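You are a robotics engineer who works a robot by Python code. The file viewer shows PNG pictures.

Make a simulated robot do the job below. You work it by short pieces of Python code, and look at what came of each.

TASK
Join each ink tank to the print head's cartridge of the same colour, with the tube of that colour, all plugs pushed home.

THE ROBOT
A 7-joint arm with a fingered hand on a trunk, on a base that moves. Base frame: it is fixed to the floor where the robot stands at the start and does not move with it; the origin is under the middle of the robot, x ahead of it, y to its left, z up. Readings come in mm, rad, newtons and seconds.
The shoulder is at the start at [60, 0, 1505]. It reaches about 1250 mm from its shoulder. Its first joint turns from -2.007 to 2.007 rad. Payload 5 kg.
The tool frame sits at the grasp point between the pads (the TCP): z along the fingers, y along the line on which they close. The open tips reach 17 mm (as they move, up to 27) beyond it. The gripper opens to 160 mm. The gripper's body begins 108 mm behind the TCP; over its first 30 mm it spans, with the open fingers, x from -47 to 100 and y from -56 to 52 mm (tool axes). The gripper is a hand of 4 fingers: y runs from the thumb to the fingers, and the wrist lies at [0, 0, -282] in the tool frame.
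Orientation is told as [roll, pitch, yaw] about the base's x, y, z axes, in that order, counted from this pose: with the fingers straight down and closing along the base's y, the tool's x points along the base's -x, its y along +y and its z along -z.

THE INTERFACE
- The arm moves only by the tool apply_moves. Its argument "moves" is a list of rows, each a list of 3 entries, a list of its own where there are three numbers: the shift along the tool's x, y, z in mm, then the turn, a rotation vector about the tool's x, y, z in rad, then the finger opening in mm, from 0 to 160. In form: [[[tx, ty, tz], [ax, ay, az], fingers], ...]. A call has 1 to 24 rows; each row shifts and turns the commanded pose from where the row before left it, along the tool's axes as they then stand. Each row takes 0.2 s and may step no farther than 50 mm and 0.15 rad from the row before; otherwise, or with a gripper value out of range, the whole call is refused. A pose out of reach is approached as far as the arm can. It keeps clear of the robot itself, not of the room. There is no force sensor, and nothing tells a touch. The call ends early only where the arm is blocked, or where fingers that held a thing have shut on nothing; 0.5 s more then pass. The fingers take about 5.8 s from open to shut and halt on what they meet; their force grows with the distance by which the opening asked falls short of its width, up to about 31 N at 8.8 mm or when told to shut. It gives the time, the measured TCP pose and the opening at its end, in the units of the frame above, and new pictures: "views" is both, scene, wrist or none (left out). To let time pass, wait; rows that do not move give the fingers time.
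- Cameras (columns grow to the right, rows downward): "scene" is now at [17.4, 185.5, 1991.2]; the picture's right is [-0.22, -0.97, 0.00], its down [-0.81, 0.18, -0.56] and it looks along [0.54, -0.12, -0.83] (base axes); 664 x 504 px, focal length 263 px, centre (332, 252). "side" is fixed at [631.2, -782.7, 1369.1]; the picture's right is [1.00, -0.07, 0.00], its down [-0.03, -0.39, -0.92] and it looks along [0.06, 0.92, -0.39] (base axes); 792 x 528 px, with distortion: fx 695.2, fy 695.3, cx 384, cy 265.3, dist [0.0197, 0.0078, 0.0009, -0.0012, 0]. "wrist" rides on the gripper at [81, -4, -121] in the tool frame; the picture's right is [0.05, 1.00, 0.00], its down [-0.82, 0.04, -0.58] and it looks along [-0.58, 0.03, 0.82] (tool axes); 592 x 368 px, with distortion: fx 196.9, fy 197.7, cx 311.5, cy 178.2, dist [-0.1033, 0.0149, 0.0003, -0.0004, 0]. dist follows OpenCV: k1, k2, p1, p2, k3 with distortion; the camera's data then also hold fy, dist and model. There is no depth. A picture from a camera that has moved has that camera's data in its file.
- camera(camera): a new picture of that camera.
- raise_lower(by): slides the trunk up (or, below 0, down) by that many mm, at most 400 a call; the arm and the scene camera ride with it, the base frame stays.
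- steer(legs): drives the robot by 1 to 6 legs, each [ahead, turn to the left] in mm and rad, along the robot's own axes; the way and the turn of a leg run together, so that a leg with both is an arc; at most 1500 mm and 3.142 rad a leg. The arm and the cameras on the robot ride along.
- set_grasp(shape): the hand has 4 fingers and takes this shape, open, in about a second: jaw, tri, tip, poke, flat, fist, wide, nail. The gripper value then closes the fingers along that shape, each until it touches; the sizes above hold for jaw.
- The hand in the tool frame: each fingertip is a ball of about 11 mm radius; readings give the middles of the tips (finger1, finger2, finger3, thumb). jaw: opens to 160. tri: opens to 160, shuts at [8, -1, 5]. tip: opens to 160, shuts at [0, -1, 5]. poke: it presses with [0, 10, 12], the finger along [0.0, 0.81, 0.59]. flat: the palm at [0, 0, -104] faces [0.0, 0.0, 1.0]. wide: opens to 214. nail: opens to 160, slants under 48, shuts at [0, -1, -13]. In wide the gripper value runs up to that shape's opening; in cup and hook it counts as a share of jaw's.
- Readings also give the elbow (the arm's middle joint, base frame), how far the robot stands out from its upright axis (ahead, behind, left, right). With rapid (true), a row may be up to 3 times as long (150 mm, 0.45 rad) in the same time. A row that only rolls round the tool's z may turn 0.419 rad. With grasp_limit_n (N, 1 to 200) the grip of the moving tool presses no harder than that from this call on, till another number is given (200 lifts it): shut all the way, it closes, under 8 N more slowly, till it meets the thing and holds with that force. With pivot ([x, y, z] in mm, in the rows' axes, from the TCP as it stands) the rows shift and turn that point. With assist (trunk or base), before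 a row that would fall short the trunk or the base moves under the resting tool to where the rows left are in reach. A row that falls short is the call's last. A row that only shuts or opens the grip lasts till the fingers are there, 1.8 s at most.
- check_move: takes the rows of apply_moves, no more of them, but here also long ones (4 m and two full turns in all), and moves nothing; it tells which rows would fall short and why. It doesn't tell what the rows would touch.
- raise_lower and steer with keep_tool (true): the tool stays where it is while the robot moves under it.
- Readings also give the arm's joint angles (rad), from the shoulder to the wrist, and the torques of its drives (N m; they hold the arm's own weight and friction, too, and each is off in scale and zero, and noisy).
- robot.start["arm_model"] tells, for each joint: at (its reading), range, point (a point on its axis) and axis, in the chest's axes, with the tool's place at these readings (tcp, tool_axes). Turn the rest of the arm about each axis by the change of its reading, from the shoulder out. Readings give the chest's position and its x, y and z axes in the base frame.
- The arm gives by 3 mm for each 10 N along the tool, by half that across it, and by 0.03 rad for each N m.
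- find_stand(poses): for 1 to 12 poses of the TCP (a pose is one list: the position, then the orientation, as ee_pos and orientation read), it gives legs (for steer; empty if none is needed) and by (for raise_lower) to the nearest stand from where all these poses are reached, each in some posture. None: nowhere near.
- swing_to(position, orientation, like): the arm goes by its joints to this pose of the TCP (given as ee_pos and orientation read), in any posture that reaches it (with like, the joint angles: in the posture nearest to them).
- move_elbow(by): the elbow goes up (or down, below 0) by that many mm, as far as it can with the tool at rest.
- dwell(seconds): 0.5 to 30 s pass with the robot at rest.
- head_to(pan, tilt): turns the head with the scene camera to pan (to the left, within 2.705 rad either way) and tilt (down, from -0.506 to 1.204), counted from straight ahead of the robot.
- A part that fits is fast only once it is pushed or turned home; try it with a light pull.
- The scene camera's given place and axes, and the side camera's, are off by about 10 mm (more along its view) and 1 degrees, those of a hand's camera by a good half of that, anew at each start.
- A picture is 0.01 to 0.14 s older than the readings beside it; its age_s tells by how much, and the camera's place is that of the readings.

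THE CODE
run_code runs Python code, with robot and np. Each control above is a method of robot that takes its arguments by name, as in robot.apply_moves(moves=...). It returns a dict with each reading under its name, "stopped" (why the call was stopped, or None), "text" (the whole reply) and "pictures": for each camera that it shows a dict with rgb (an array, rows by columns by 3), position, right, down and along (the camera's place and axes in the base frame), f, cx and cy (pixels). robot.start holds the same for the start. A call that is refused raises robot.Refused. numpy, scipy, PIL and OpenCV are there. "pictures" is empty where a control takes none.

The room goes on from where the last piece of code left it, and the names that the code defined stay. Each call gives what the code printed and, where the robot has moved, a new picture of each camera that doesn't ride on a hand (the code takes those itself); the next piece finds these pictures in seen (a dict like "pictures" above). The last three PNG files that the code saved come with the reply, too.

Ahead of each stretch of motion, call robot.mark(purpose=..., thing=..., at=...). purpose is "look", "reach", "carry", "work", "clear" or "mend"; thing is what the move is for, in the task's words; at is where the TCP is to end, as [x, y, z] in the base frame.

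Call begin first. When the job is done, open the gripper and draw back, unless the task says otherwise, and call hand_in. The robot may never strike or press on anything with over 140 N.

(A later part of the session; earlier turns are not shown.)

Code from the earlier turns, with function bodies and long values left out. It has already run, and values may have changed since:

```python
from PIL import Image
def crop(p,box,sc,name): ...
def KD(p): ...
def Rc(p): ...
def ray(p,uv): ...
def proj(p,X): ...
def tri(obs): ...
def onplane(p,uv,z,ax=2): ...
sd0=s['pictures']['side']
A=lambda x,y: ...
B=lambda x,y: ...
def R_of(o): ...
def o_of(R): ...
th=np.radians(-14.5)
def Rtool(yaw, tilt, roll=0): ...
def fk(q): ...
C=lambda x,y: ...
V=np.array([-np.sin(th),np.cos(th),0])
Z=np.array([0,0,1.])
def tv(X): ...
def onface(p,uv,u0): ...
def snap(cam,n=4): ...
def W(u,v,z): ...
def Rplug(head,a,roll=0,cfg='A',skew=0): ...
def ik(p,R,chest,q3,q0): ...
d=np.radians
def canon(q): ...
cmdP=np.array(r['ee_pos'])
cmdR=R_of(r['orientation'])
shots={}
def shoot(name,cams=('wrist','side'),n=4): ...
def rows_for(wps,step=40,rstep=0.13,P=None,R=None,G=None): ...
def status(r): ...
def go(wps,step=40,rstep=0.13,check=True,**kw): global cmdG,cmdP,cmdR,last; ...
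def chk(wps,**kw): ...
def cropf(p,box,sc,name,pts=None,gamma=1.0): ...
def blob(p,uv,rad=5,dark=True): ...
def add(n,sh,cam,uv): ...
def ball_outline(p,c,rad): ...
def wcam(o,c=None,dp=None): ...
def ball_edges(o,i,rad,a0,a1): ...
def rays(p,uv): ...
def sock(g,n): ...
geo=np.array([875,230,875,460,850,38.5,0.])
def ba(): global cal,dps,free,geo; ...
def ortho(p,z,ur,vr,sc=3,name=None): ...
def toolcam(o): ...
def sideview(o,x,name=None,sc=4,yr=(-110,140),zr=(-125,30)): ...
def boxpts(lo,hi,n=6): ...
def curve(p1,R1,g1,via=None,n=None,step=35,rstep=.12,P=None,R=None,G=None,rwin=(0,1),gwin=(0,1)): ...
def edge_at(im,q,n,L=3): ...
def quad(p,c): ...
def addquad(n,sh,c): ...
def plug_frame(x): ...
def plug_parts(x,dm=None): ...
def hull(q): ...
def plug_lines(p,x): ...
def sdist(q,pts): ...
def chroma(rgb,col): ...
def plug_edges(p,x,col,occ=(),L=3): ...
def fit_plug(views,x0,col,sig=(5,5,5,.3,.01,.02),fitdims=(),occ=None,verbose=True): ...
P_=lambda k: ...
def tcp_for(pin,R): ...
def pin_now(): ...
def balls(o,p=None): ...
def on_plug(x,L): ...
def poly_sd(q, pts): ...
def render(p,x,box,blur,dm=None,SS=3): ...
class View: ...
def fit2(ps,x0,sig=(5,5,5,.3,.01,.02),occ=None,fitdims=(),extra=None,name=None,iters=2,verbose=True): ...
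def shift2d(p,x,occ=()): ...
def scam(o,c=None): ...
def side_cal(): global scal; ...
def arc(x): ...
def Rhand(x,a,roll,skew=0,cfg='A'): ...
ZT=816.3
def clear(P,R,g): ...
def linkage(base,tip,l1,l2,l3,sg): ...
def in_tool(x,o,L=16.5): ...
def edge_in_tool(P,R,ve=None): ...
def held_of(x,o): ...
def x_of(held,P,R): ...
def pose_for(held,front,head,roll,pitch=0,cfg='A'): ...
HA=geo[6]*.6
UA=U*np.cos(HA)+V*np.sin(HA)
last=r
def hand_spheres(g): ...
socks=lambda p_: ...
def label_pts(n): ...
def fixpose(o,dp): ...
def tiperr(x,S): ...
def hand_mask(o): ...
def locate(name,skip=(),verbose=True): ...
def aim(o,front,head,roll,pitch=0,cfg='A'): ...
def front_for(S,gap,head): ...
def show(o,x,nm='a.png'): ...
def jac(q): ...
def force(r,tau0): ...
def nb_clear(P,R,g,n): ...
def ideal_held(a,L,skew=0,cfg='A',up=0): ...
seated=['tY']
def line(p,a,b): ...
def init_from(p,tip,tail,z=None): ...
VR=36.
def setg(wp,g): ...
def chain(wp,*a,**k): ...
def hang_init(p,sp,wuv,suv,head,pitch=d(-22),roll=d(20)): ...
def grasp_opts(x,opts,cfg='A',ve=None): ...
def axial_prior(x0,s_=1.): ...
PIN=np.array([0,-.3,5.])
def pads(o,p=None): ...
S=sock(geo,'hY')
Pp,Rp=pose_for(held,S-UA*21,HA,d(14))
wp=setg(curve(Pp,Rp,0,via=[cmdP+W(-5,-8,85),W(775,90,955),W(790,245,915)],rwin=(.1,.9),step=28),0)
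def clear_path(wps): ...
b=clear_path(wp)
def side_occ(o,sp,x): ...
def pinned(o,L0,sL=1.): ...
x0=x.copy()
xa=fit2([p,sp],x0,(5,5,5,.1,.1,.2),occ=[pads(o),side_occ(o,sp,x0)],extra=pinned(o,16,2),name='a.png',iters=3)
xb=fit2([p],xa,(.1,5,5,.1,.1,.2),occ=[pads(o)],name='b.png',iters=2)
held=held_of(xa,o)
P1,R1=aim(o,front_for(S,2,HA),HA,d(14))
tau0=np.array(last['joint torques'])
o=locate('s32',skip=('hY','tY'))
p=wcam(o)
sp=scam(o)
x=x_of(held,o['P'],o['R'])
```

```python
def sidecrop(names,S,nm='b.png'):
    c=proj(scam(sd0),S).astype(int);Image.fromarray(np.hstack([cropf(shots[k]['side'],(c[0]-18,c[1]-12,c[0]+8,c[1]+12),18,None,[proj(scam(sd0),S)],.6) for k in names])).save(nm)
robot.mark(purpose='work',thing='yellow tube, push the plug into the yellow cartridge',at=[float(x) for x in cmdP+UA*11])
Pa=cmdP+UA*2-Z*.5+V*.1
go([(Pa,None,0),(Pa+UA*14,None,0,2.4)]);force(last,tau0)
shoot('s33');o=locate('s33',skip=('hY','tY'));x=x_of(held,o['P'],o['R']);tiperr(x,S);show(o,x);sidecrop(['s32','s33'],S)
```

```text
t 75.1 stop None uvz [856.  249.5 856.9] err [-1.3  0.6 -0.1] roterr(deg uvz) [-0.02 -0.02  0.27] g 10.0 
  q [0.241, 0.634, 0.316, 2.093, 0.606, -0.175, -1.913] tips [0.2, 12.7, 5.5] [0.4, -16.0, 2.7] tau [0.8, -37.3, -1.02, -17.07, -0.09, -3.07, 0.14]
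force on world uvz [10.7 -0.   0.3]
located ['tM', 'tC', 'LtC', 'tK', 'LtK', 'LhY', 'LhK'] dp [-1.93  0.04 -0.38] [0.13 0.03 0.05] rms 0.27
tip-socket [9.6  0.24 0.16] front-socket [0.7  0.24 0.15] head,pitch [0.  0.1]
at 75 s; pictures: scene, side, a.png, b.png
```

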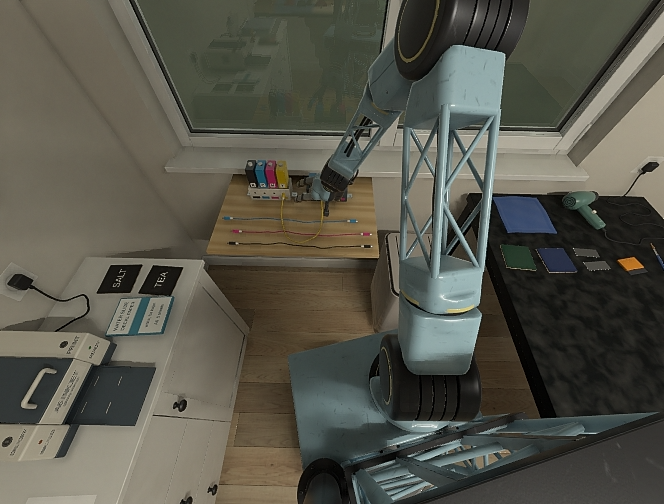

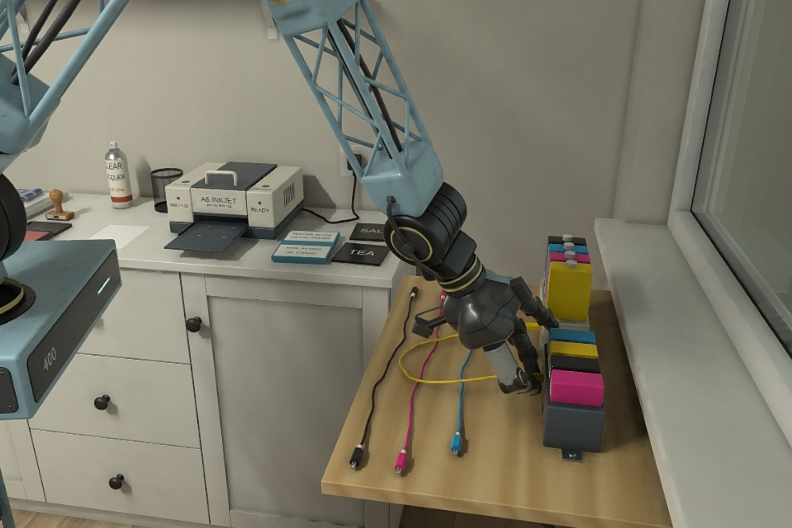

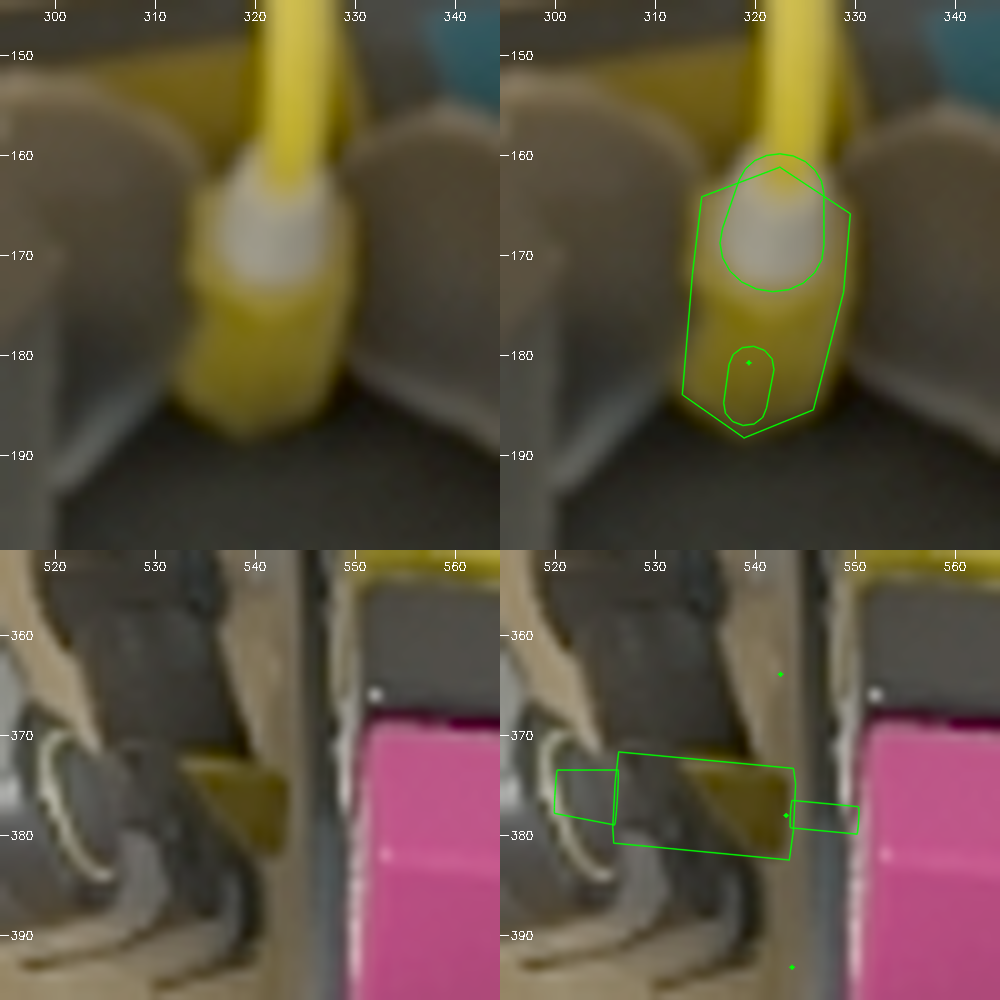

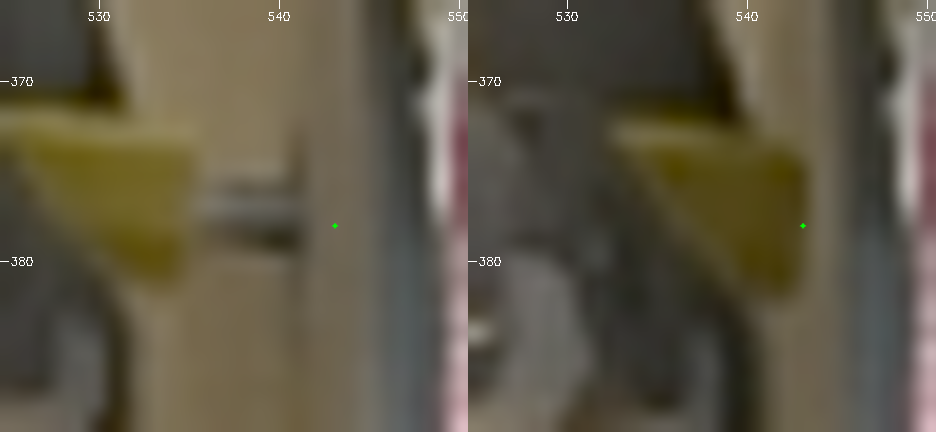

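```python
def force(r,tau0):
    J=jac(r['joint angles']);w_=1/np.array([1,1,.8,.8,.2,.2,.2]);F=np.linalg.lstsq(J.T*w_[:,None],(np.array(r['joint torques'])-tau0)*w_,rcond=None)[0];print('force on world uvz',tv(F).round(1));return tv(F)
go([(cmdP+UA*2,None,0,1)]);F=force(last,tau0)
shoot('s34');o=locate('s34',skip=('hY','tY'));tiperr(x_of(held,o['P'],o['R']),S)
go([(cmdP-UA*(F[0]+3)/2.3,None,0,3)]);F=force(last,tau0)
shoot('s35');o=locate('s35',skip=('hY','tY'));tiperr(x_of(held,o['P'],o['R']),S);sidecrop(['s33','s34','s35'],S)
```

```text
t 75.7 stop None uvz [856.3 249.5 856.7] err [-3.1  0.7 -0.3] roterr(deg uvz) [-0.01  0.04  0.27] g 10.0 
  q [0.239, 0.634, 0.312, 2.089, 0.607, -0.171, -1.911] tips [0.2, 12.7, 5.5] [0.4, -16.0, 2.7] tau [1.15, -38.91, -1.07, -20.37, -0.31, -4.22, 0.06]
force on world uvz [15.9  1.   0.8]
located ['tM', 'tC', 'LtC', 'tK', 'LtK', 'LhY', 'LhK'] dp [-1.88  0.06 -0.33] [0.14 0.04 0.05] rms 0.27
tip-socket [ 9.94  0.33 -0.02] front-socket [ 1.04  0.33 -0.02] head,pitch [0. 0.]
t 76.5 stop None uvz [855.6 249.4 856.7] err [ 4.5  0.4 -0.3] roterr(deg uvz) [-0.06 -0.25  0.22] g 9.9 
  q [0.244, 0.634, 0.321, 2.098, 0.599, -0.185, -1.906] tips [0.2, 12.7, 5.5] [0.4, -16.0, 2.7] tau [0.51, -34.46, -0.57, -8.6, 0.04, -0.75, 0.15]
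force on world uvz [-1.8 -3.   0.9]
located ['tM', 'tC', 'LtC', 'tK', 'LtK', 'LhY', 'LhK'] dp [-1.85  0.09 -0.26] [0.14 0.02 0.04] rms 0.28
tip-socket [9.3  0.15 0.2 ] front-socket [0.4  0.16 0.15] head,pitch [-0.1  0.3]
at 77 s; pictures: scene, side, b.png
```

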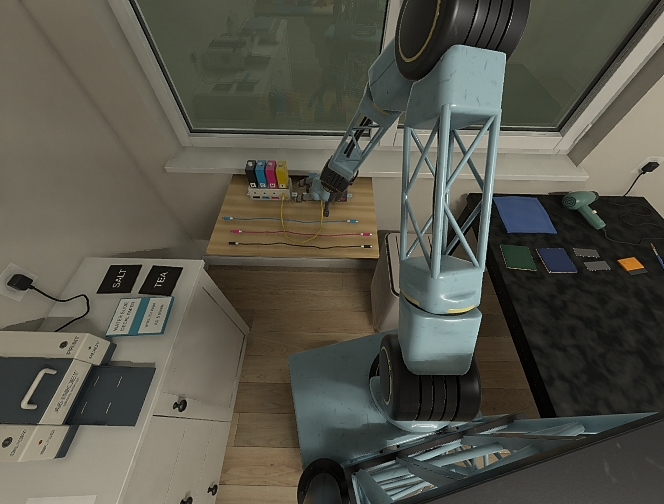

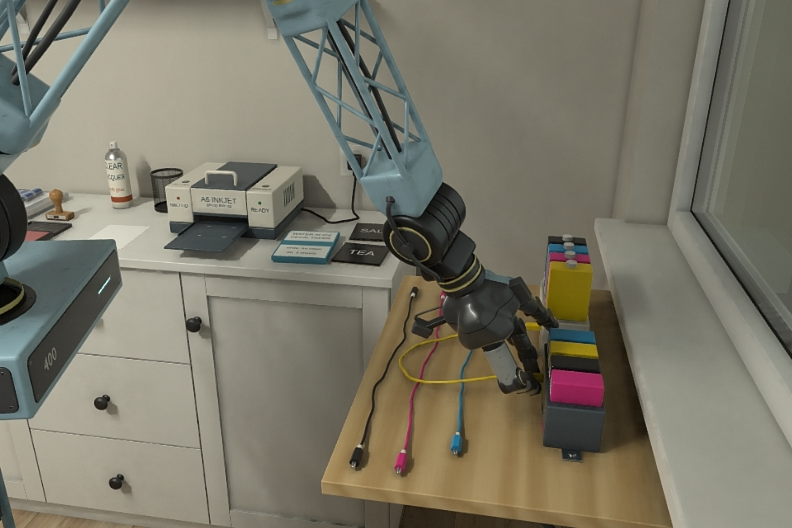

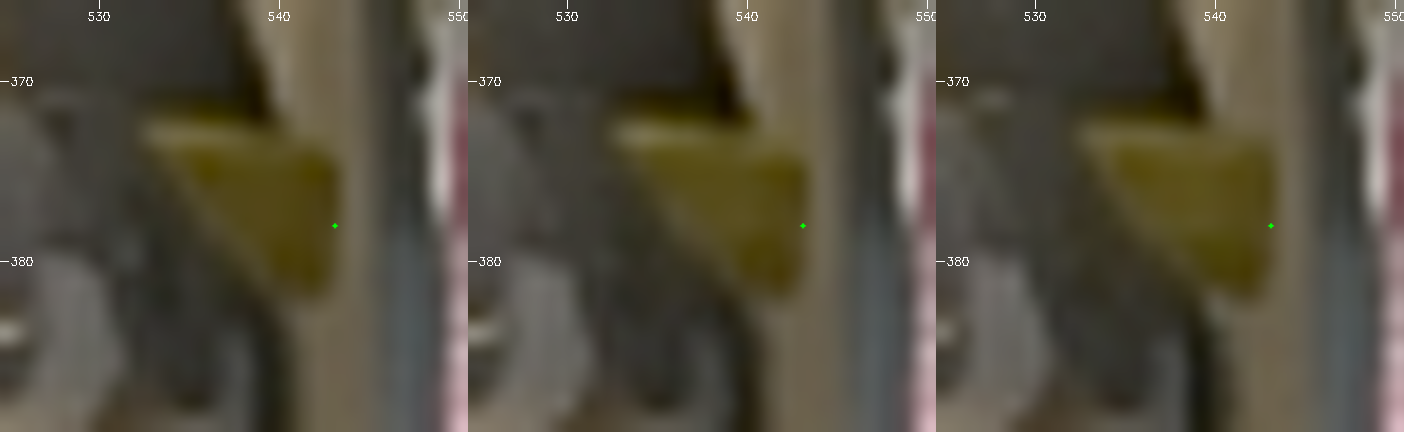

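```python
def release(thing,off,g=20,back=1.0,via=None):
    P0=cmdP+UA*back;Pb=P0+off
    wp=chain([(P0,cmdR,g)],Pb,cmdR,g,via=[P0+(via if via is not None else W(-8,0,20))],step=20)
    wp=[(P0,cmdR,0)]+wp
    robot.mark(purpose='clear',thing=thing,at=[float(x) for x in Pb]);go(wp)
seated.append('hY')
release('yellow tube, plug in the yellow cartridge',W(-30,-12,42),via=W(-8,-4,20))
o=shoot('s36');sp=scam(o);o=locate('s36',skip=seated);p=wcam(o)
xs=fit2([p,sp],np.r_[tv(S),HA,0,d(48)],(2,1,1,.05,.05,.3),occ=[balls(o),()],name='a.png');print('front-socket',xs[:3]-tv(S))
xKR=fit2([sp],init_from(sp,(353,465),(360.5,444.5)),(5,5,.01,.3,.01,.1),name='c.png')
cropf(p,(0,0,592,368),2,'b.png',None,.7)
Rc1=Rplug(th+xKR[3],d(14),d(4));c1=on_plug(xKR,33.5);c1[2]=ZT+14.0;Pc1=tcp_for(c1,Rc1)
trav=setg(curve(Pc1,Rc1,14,via=[W(740,190,935),Pc1+W(5,5,90),Pc1+W(0,0,30)],rwin=(0,.85),step=40),14)
clear_path(trav);chk(trav)
```

```text
t 79.0 stop None uvz [824.  237.8 898.2] err [ 1.9  0.9 -0.8] roterr(deg uvz) [ 0.04 -0.26  0.16] g 18.7 
  q [0.257, 0.515, 0.318, 2.178, 0.597, -0.141, -1.883] tips [0.3, 21.4, 7.0] [0.3, -22.9, 3.9] tau [-1.59, -30.7, 0.08, -10.83, 0.04, -0.6, 0.09]
located ['tM', 'tC', 'tK', 'hC', 'hM'] dp [-0.78 -0.92  0.88] [ 0.06 -0.    0.05] rms 0.1
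uvz [871.1  249.28 854.92] hpr [ 0.7 -2.5 40.7] [] sd [0.13 0.24 0.24] [0.6 0.5 2.4] rms 8.86
front-socket [-0.361 -0.002 -0.376]
uvz [644.51  68.09 822.2 ] hpr [-90.    0.9   3.6] [] sd [0.06 0.14 0.01] [0.2 0.4 2.2] rms 9.44
{'table': (0.8, 'thumb2', '47/47')}
19 rows
every row is in reach
fingertips at the last pose, as now bent (base frame): [[779.0, -61.0, 851.0], [672.0, -69.0, 829.0], [763.0, -117.0, 864.0], [629.0, -57.0, 829.0]]
at 79 s; pictures: scene, side, a.png, c.png, b.png
```

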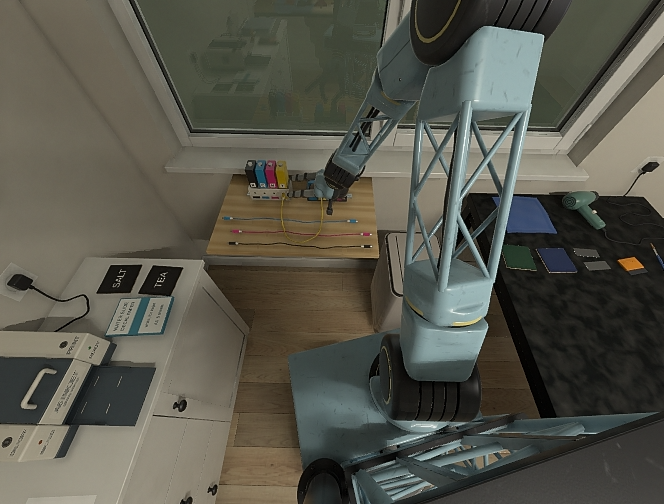

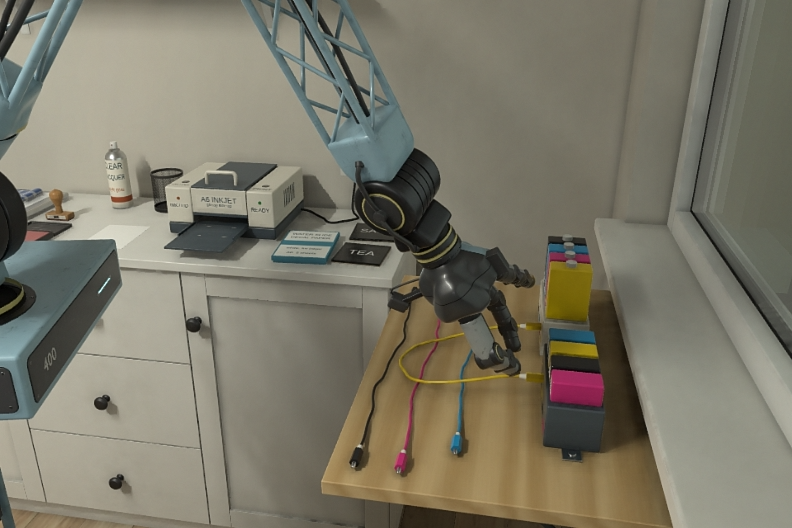

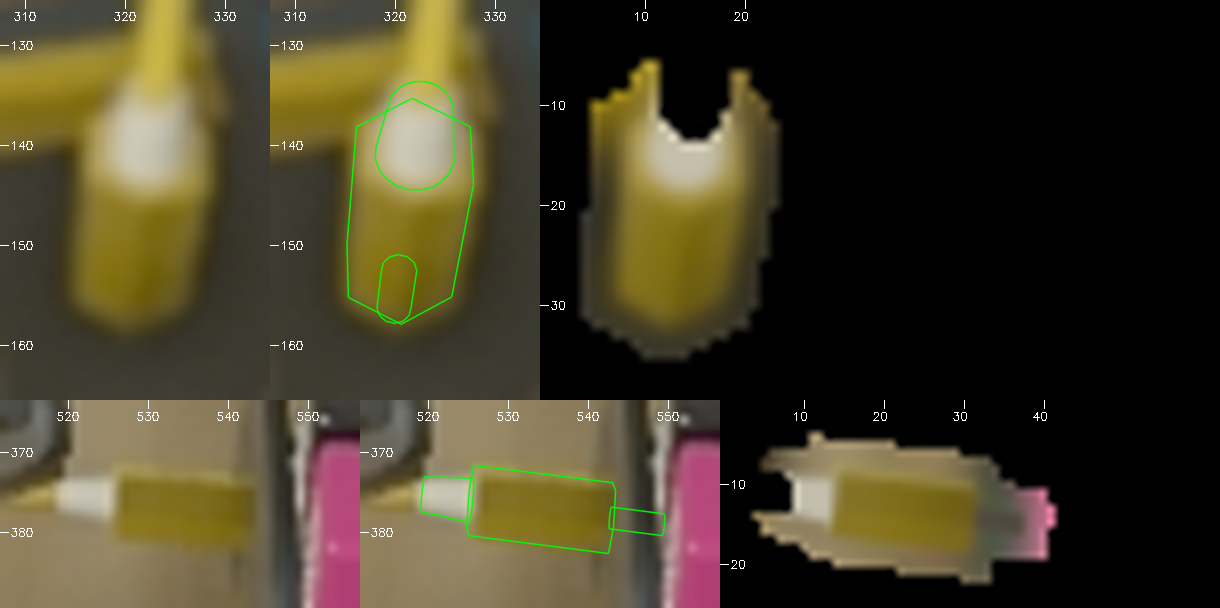

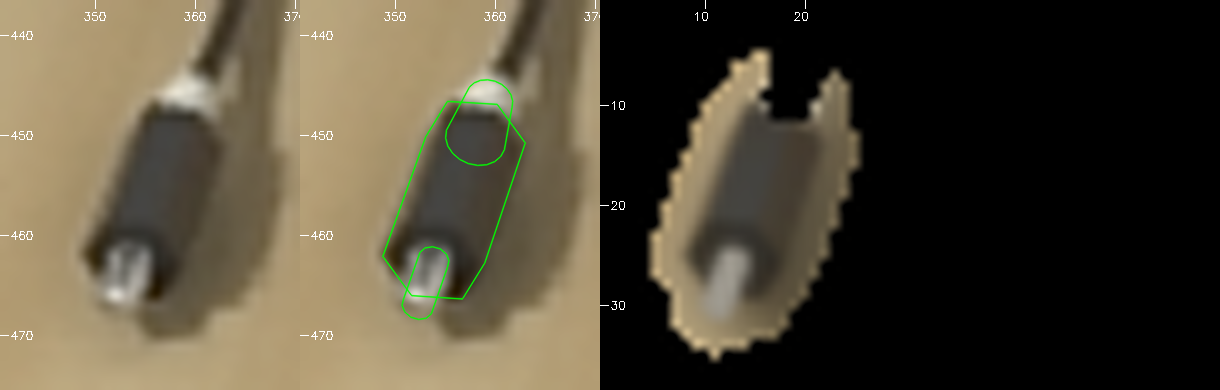

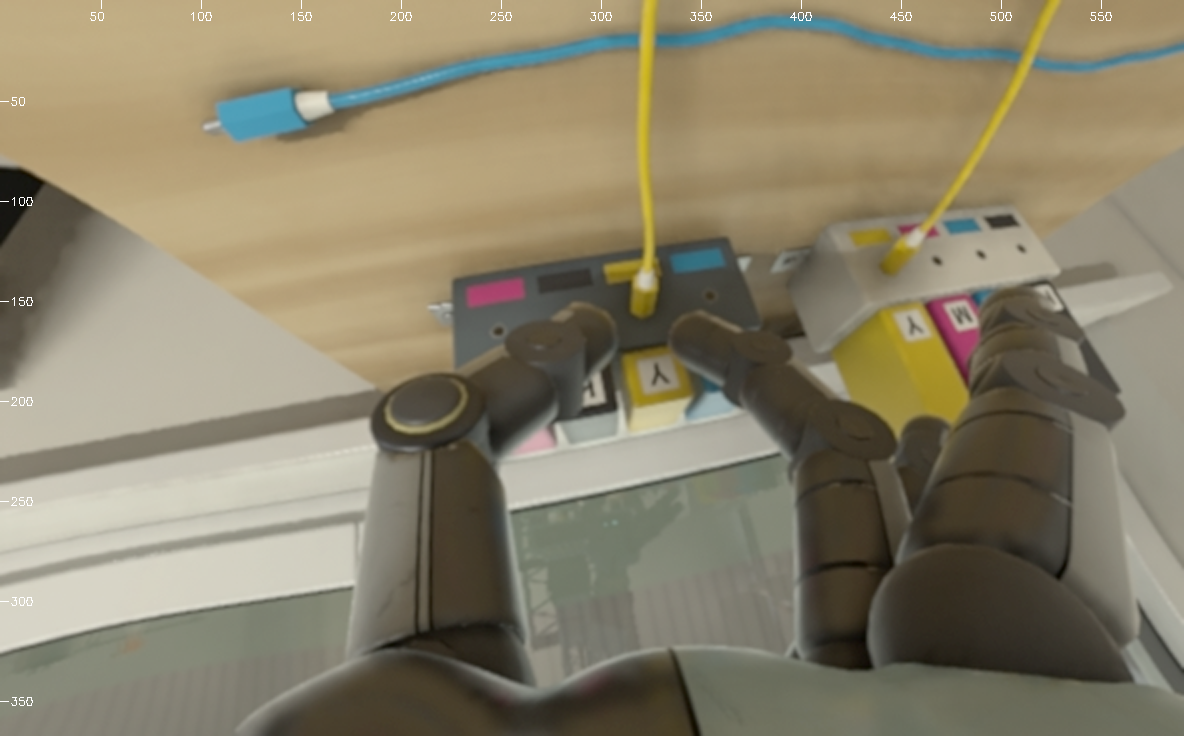

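```python
robot.mark(purpose='reach',thing='black tube, right plug',at=[float(x) for x in Pc1])
go(trav)
o=shoot('s37');p=wcam(o);sp=scam(o)
cropf(p,(250,120,390,220),8,'a.png',plug_lines(p,xKR),.7)
cropf(sp,(290,380,510,528),5,'b.png',None,.7);
```

```text
t 83.4 stop None uvz [645.7 103.9 836. ] err [1.2 1.1 0.8] roterr(deg uvz) [-0.07 -0.11  0.23] g 14.1 
  q [-0.019, 0.483, 0.005, 2.306, 2.484, -0.433, -2.251] tips [0.0, 17.2, 6.4] [0.8, -19.2, 3.9] tau [-1.21, -25.15, -2.77, -7.7, 0.06, 0.37, 0.09]
at 83 s; pictures: scene, side, a.png, b.png
```

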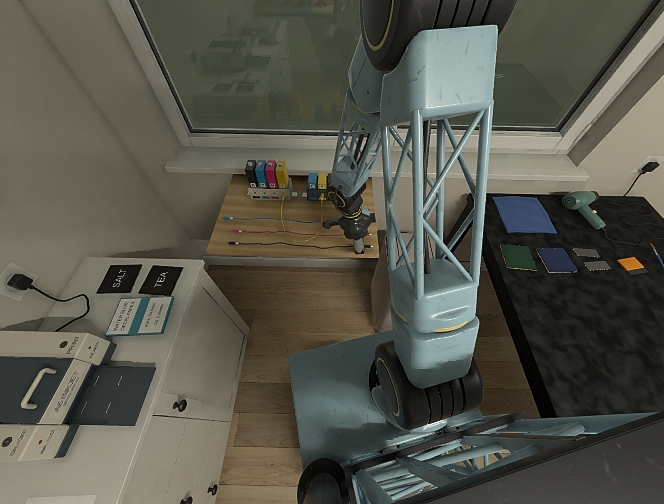

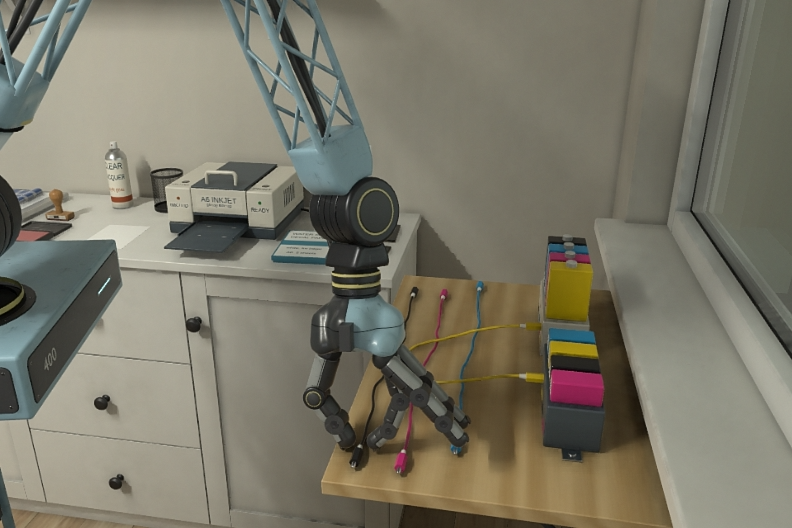

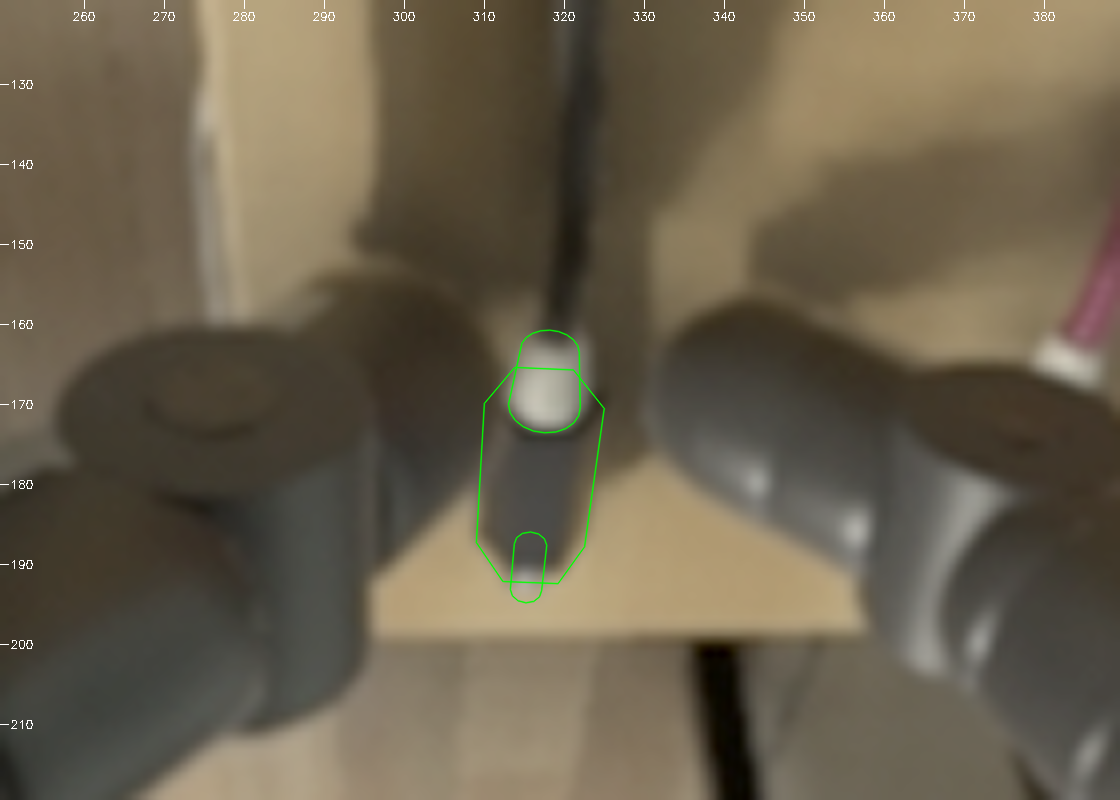

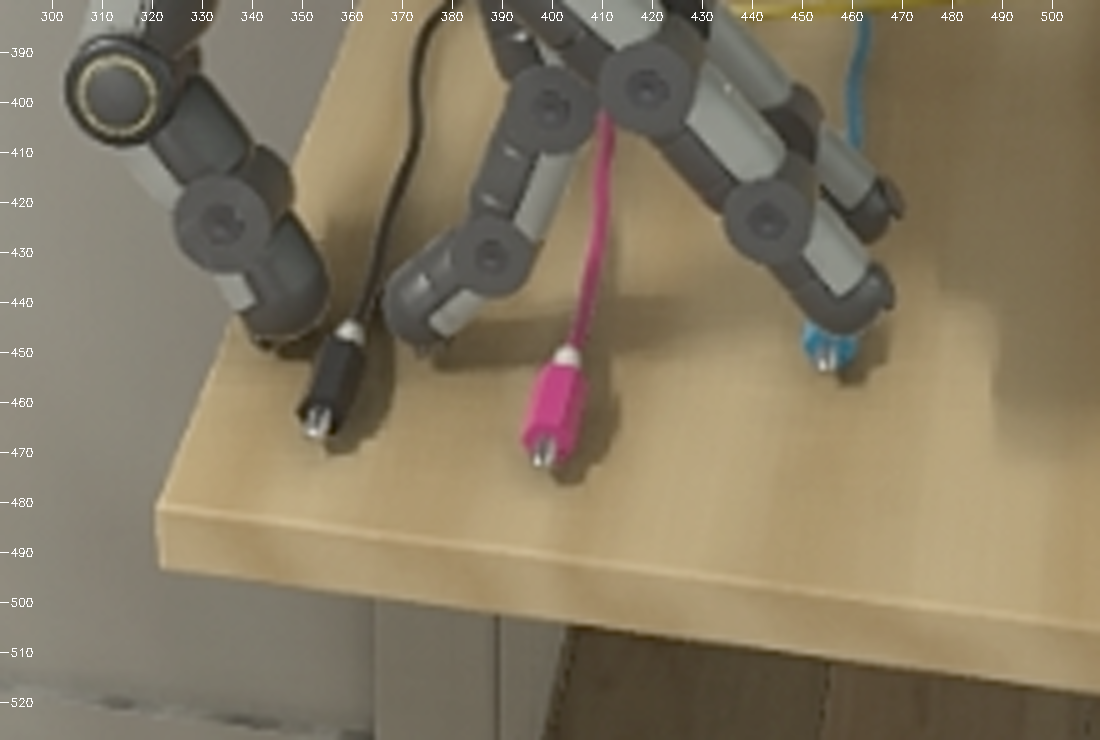

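```python
def slide_to_edge(u,ve,sg,head,cfg,thing,s_end=13,a=(18,24),r=(5,10),n=5):
    Rm=Rplug(th+head,d(a[0]),d(r[0]),cfg);Re=Rplug(th+head,d(a[1]),d(r[1]),cfg)
    pm=tcp_for(W(u,ve-sg*2,ZT+14.3),Rm);pe=tcp_for(W(u,ve+sg*s_end,ZT+10.5),Re)
    wp=[(cmdP,cmdR,1)]+setg(curve(pm,Rm,1,n=n,step=16),1)+setg(curve(pe,Re,1,via=[tcp_for(W(u,ve+sg*7,ZT+14.5),Re)],n=3,P=pm,R=Rm),1)
    clear_path(wp);robot.mark(purpose='work',thing=thing,at=[float(x) for x in pe]);go(wp+[(pe,Re,22)])
slide_to_edge(643.5,VR,-1,-np.pi/2,'A','black tube, slide the right plug over the table edge')
o=shoot('s38');p=wcam(o);sp=scam(o)
cropf(p,(250,120,390,220),8,'a.png',None,.7)
cropf(sp,(270,420,420,528),7,'b.png',None,.7);
```

```text
{'table': (0.5, 'thumb2', '14/17')}
t 86.8 stop None uvz [645.2  25.  830.7] err [ 2.2  0.  -0.7] roterr(deg uvz) [-0.07 -0.22  0.04] g 21.5 
  q [-0.284, 0.534, -0.353, 2.384, 2.145, -0.326, -1.906] tips [-0.2, 21.6, 5.8] [-0.5, -23.8, 4.9] tau [-1.94, -26.85, -5.86, -6.37, -0.11, -0.54, 0.05]
at 87 s; pictures: scene, side, a.png, b.png
```

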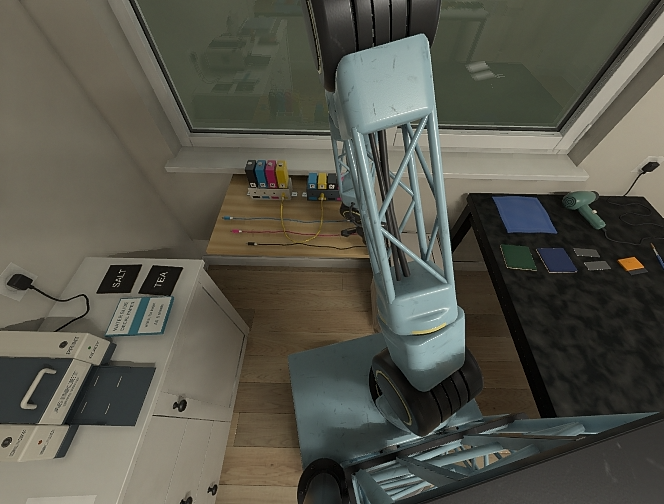

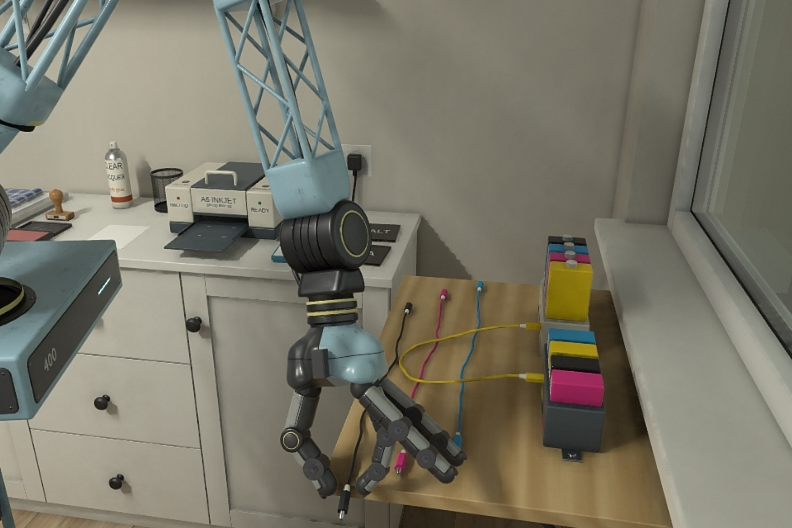

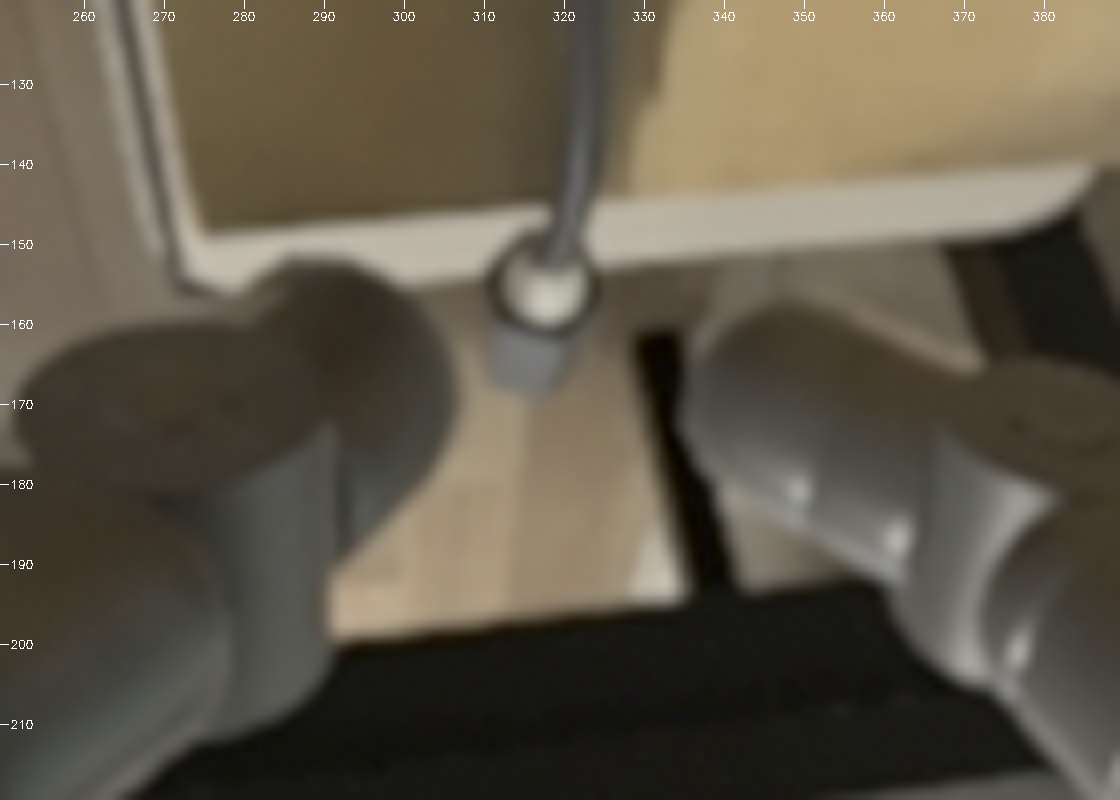

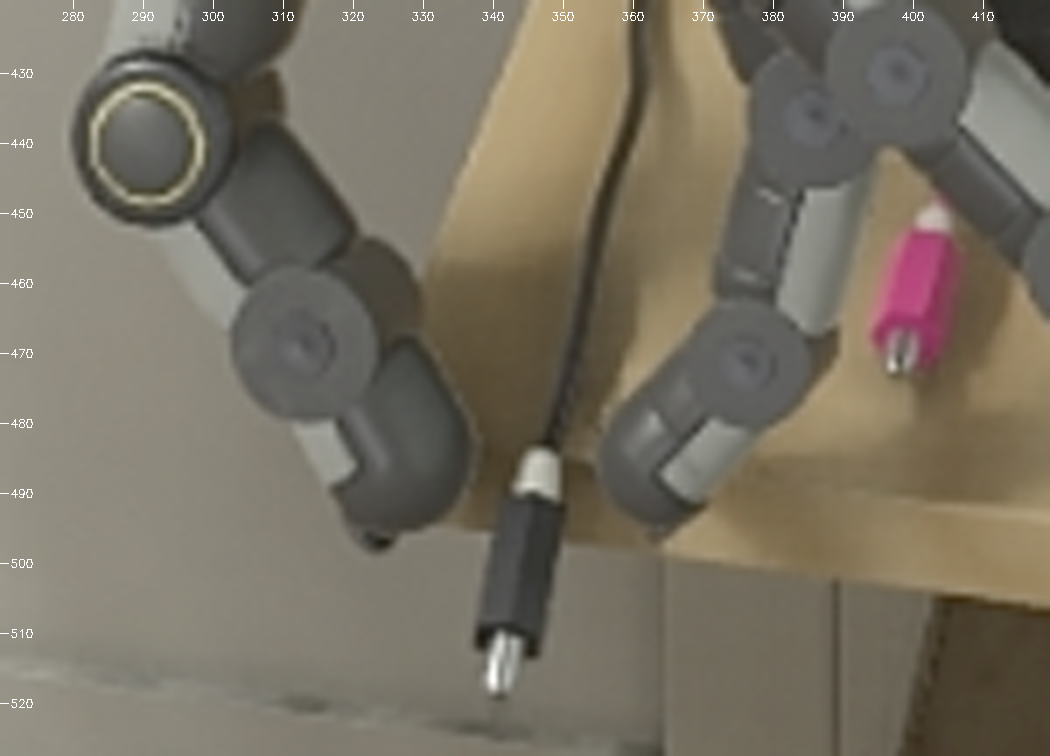

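```python
x38=fit2([p,sp],hang_init(p,sp,(318.5,152),(346.7,484.5),d(-90),d(-20),d(0)),(5,5,5,.3,.3,.6),occ=[balls(o),()],name='a.png',iters=3)
print('rear',tv(on_plug(x38,23.7)));in_tool(x38,o)
grasp_opts(x38,[(40,10,17,2),(38,15,17.5,2),(38,22,17.5,2),(34,22,17.5,2)],ve=VR)
for a_ in (34,38):
    for r_ in (15,20,25):
        P1,R1=pose_for(ideal_held(d(a_),17.5,d(2)),sock(geo,'hK'),HA,d(r_));print(a_,r_,{k:v for k,v in clear(P1,R1,0).items() if v[0]<10},nb_clear(P1,R1,0,'hY'),nb_clear(P1,R1,17,'hY'))
```

```text
collar end [644.012  33.979 817.349] [0.5003562287742632, 0.5003562287740139]
uvz [645.16   2.1  806.89] hpr [-89.1 -17.2  19.4] [] sd [0.04 0.11 0.11] [0.1 0.4 1.2] rms 11.83
rear [644.809  24.737 813.907]
L 25.7  axis offset: y -3.0 up -11.9  tilt 41.2 skew 2.2
40 10 17 2 edge x [11.3, 12.0, 12.8, 16.0, 17.1] idle h [22.2, 11.7, 0.9] {'table': (-0.4, 'thumb2')}
38 15 17.5 2 edge x [9.0, 10.3, 11.5, 17.0, 18.8] idle h [33.5, 22.0, 10.0] {'table': (-1.8, 'thumb2')}
38 22 17.5 2 edge x [5.3, 7.3, 9.4, 18.6, 21.7] idle h [47.2, 34.5, 21.2] {'table': (-3.3, 'thumb2')}
34 22 17.5 2 edge x [7.1, 8.9, 10.7, 18.8, 21.5] idle h [49.4, 36.6, 23.0] {'table': (-2.2, 'thumb2')}
34 15 {'head': (4.7, 'thumb2'), 'carts': (-9.7, 'idle-')} (3.6, 'fing2') (1.0, 'fing2')
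34 20 {'head': (4.7, 'thumb2'), 'carts': (-9.6, 'idle-')} (5.6, 'fing2') (2.9, 'fing2')
34 25 {'head': (4.7, 'thumb2'), 'carts': (-6.3, 'idle-')} (7.3, 'fing2') (4.7, 'fing2')
38 15 {'head': (4.7, 'thumb2'), 'carts': (-8.4, 'idle-')} (3.3, 'fing2') (0.8, 'fing2')
38 20 {'head': (4.7, 'thumb2'), 'carts': (-8.4, 'idle-')} (5.4, 'fing2') (2.8, 'fing2')
38 25 {'head': (4.7, 'thumb2'), 'carts': (-4.5, 'idle-')} (7.2, 'fing2') (4.6, 'fing2')
at 87 s; pictures: a.png
```

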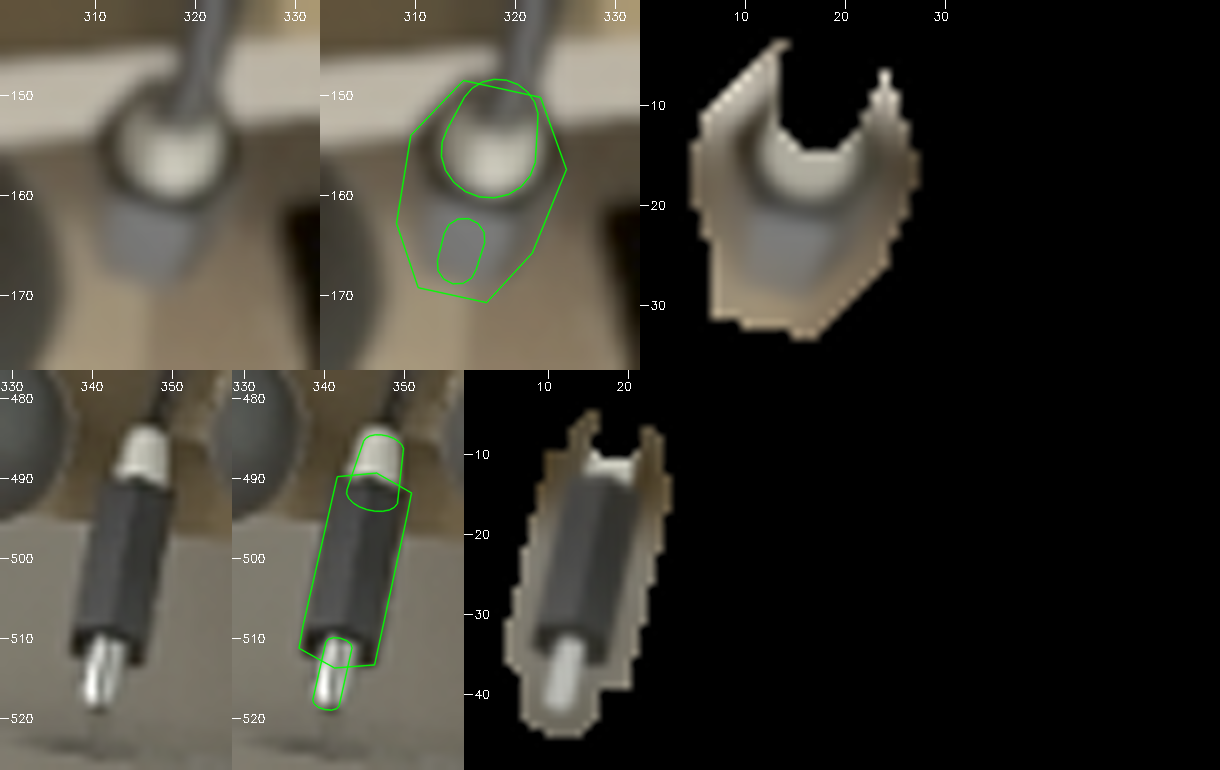

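```python
grasp_opts(x38,[(38,7,17,1),(36,7,17,1),(36,5,17,2),(34,7,17,2)],ve=VR)
for a_ in (33,36):
    for r_ in (30,35,40):
        P1,R1=pose_for(ideal_held(d(a_),16.5,d(1)),sock(geo,'hK'),HA,d(r_));print(a_,r_,{k:v for k,v in clear(P1,R1,0).items() if v[0]<25},clear(P1,R1,0)['carts'],nb_clear(P1,R1,0,'hY'),nb_clear(P1,R1,17,'hY'))
```

```text
38 7 17 1 edge x [12.8, 13.3, 13.8, 15.9, 16.6] idle h [16.8, 6.8, -3.4] {'table': (0.7, 'thumb2')}
36 7 17 1 edge x [13.4, 13.8, 14.2, 16.2, 16.8] idle h [17.9, 7.9, -2.4] {'table': (1.2, 'thumb2')}
36 5 17 2 edge x [14.9, 15.0, 15.1, 15.5, 15.6] idle h [14.4, 4.7, -5.1] {'table': (2.4, 'thumb2')}
34 7 17 2 edge x [14.5, 14.8, 15.0, 16.1, 16.5] idle h [19.7, 9.5, -1.0] {'table': (2.1, 'thumb2')}
33 30 {'head': (4.0, 'thumb2'), 'carts': (-0.2, 'idle-'), 'table': (18.7, 'thumb2')} (-0.2, 'idle-') (8.8, 'fing2') (6.2, 'fing2')
33 35 {'head': (4.0, 'thumb2'), 'carts': (6.1, 'idle-'), 'table': (17.5, 'thumb2')} (6.1, 'idle-') (10.0, 'fing2') (7.5, 'fing2')
33 40 {'head': (3.9, 'thumb2'), 'carts': (11.8, 'idle-'), 'table': (16.3, 'thumb2')} (11.8, 'idle-') (11.0, 'fing2') (9.0, 'fing2')
36 30 {'head': (4.0, 'thumb2'), 'carts': (0.9, 'idle-'), 'table': (18.7, 'thumb2')} (0.9, 'idle-') (8.8, 'fing2') (6.2, 'fing2')
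36 35 {'head': (4.0, 'thumb2'), 'carts': (7.1, 'idle-'), 'table': (17.5, 'thumb2')} (7.1, 'idle-') (10.0, 'fing2') (7.5, 'fing2')
36 40 {'head': (4.0, 'thumb2'), 'carts': (12.8, 'idle-'), 'table': (16.3, 'thumb2')} (12.8, 'idle-') (11.1, 'fing2') (9.0, 'fing2')
at 87 s; pictures: none, as the robot has not moved
```

```python
def approach(x,a,r,L,sk,cfg,thing,name,g=19):
    global o,p,sp
    Rg=Rhand(x,d(a),d(r),d(sk),cfg);tgt=tcp_for(on_plug(x,L),Rg)-.7*(o['P']-cmdP)
    wp=setg(curve(tgt,Rg,g,via=[tgt+W(0,0,10)],n=4,rwin=(0,.8)),g);clear_path(wp)
    robot.mark(purpose='reach',thing=thing,at=[float(v) for v in tgt]);go(wp)
    o=shoot(name);p=wcam(o);sp=scam(o)
    xn=fit2([p],x,(5,5,5,.03,.03,.2),occ=[balls(o)],extra=axial_prior(x,.7),name='a.png');in_tool(xn,o)
    cropf(p,(250,120,390,220),8,'b.png',[proj(p,o['P']+o['R']@PIN)],.7);c=proj(sp,o['P']).astype(int)
    cropf(sp,(c[0]-70,c[1]-60,c[0]+70,min(528,c[1]+40)),8,'c.png',balls(o,sp),.7);return xn
x39=approach(x38,35,8,17,1.5,'A','black tube, right plug','s39')
```

```text
{'table': (1.6, 'thumb2', '6/6')}
t 88.0 stop None uvz [644.6  19.8 816.6] err [ 1.6 -0.  -0.5] roterr(deg uvz) [-0.23  0.02 -0.13] g 19.9 
  q [-0.112, 0.525, -0.244, 2.379, 2.211, -0.267, -2.056] tips [0.1, 19.9, 6.7] [-0.2, -22.8, 3.6] tau [-1.35, -27.74, -4.67, -6.1, -0.05, -0.08, 0.04]
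uvz [645.56   1.32 803.38] hpr [-87.4 -21.4  24.9] [] sd [0.13 0.38 0.25] [0.3 0.5 1.2] rms 9.48
L 18.9  axis offset: y -0.4 up -1.7  tilt 39.6 skew 0.4
at 88 s; pictures: scene, side, a.png, b.png, c.png
```

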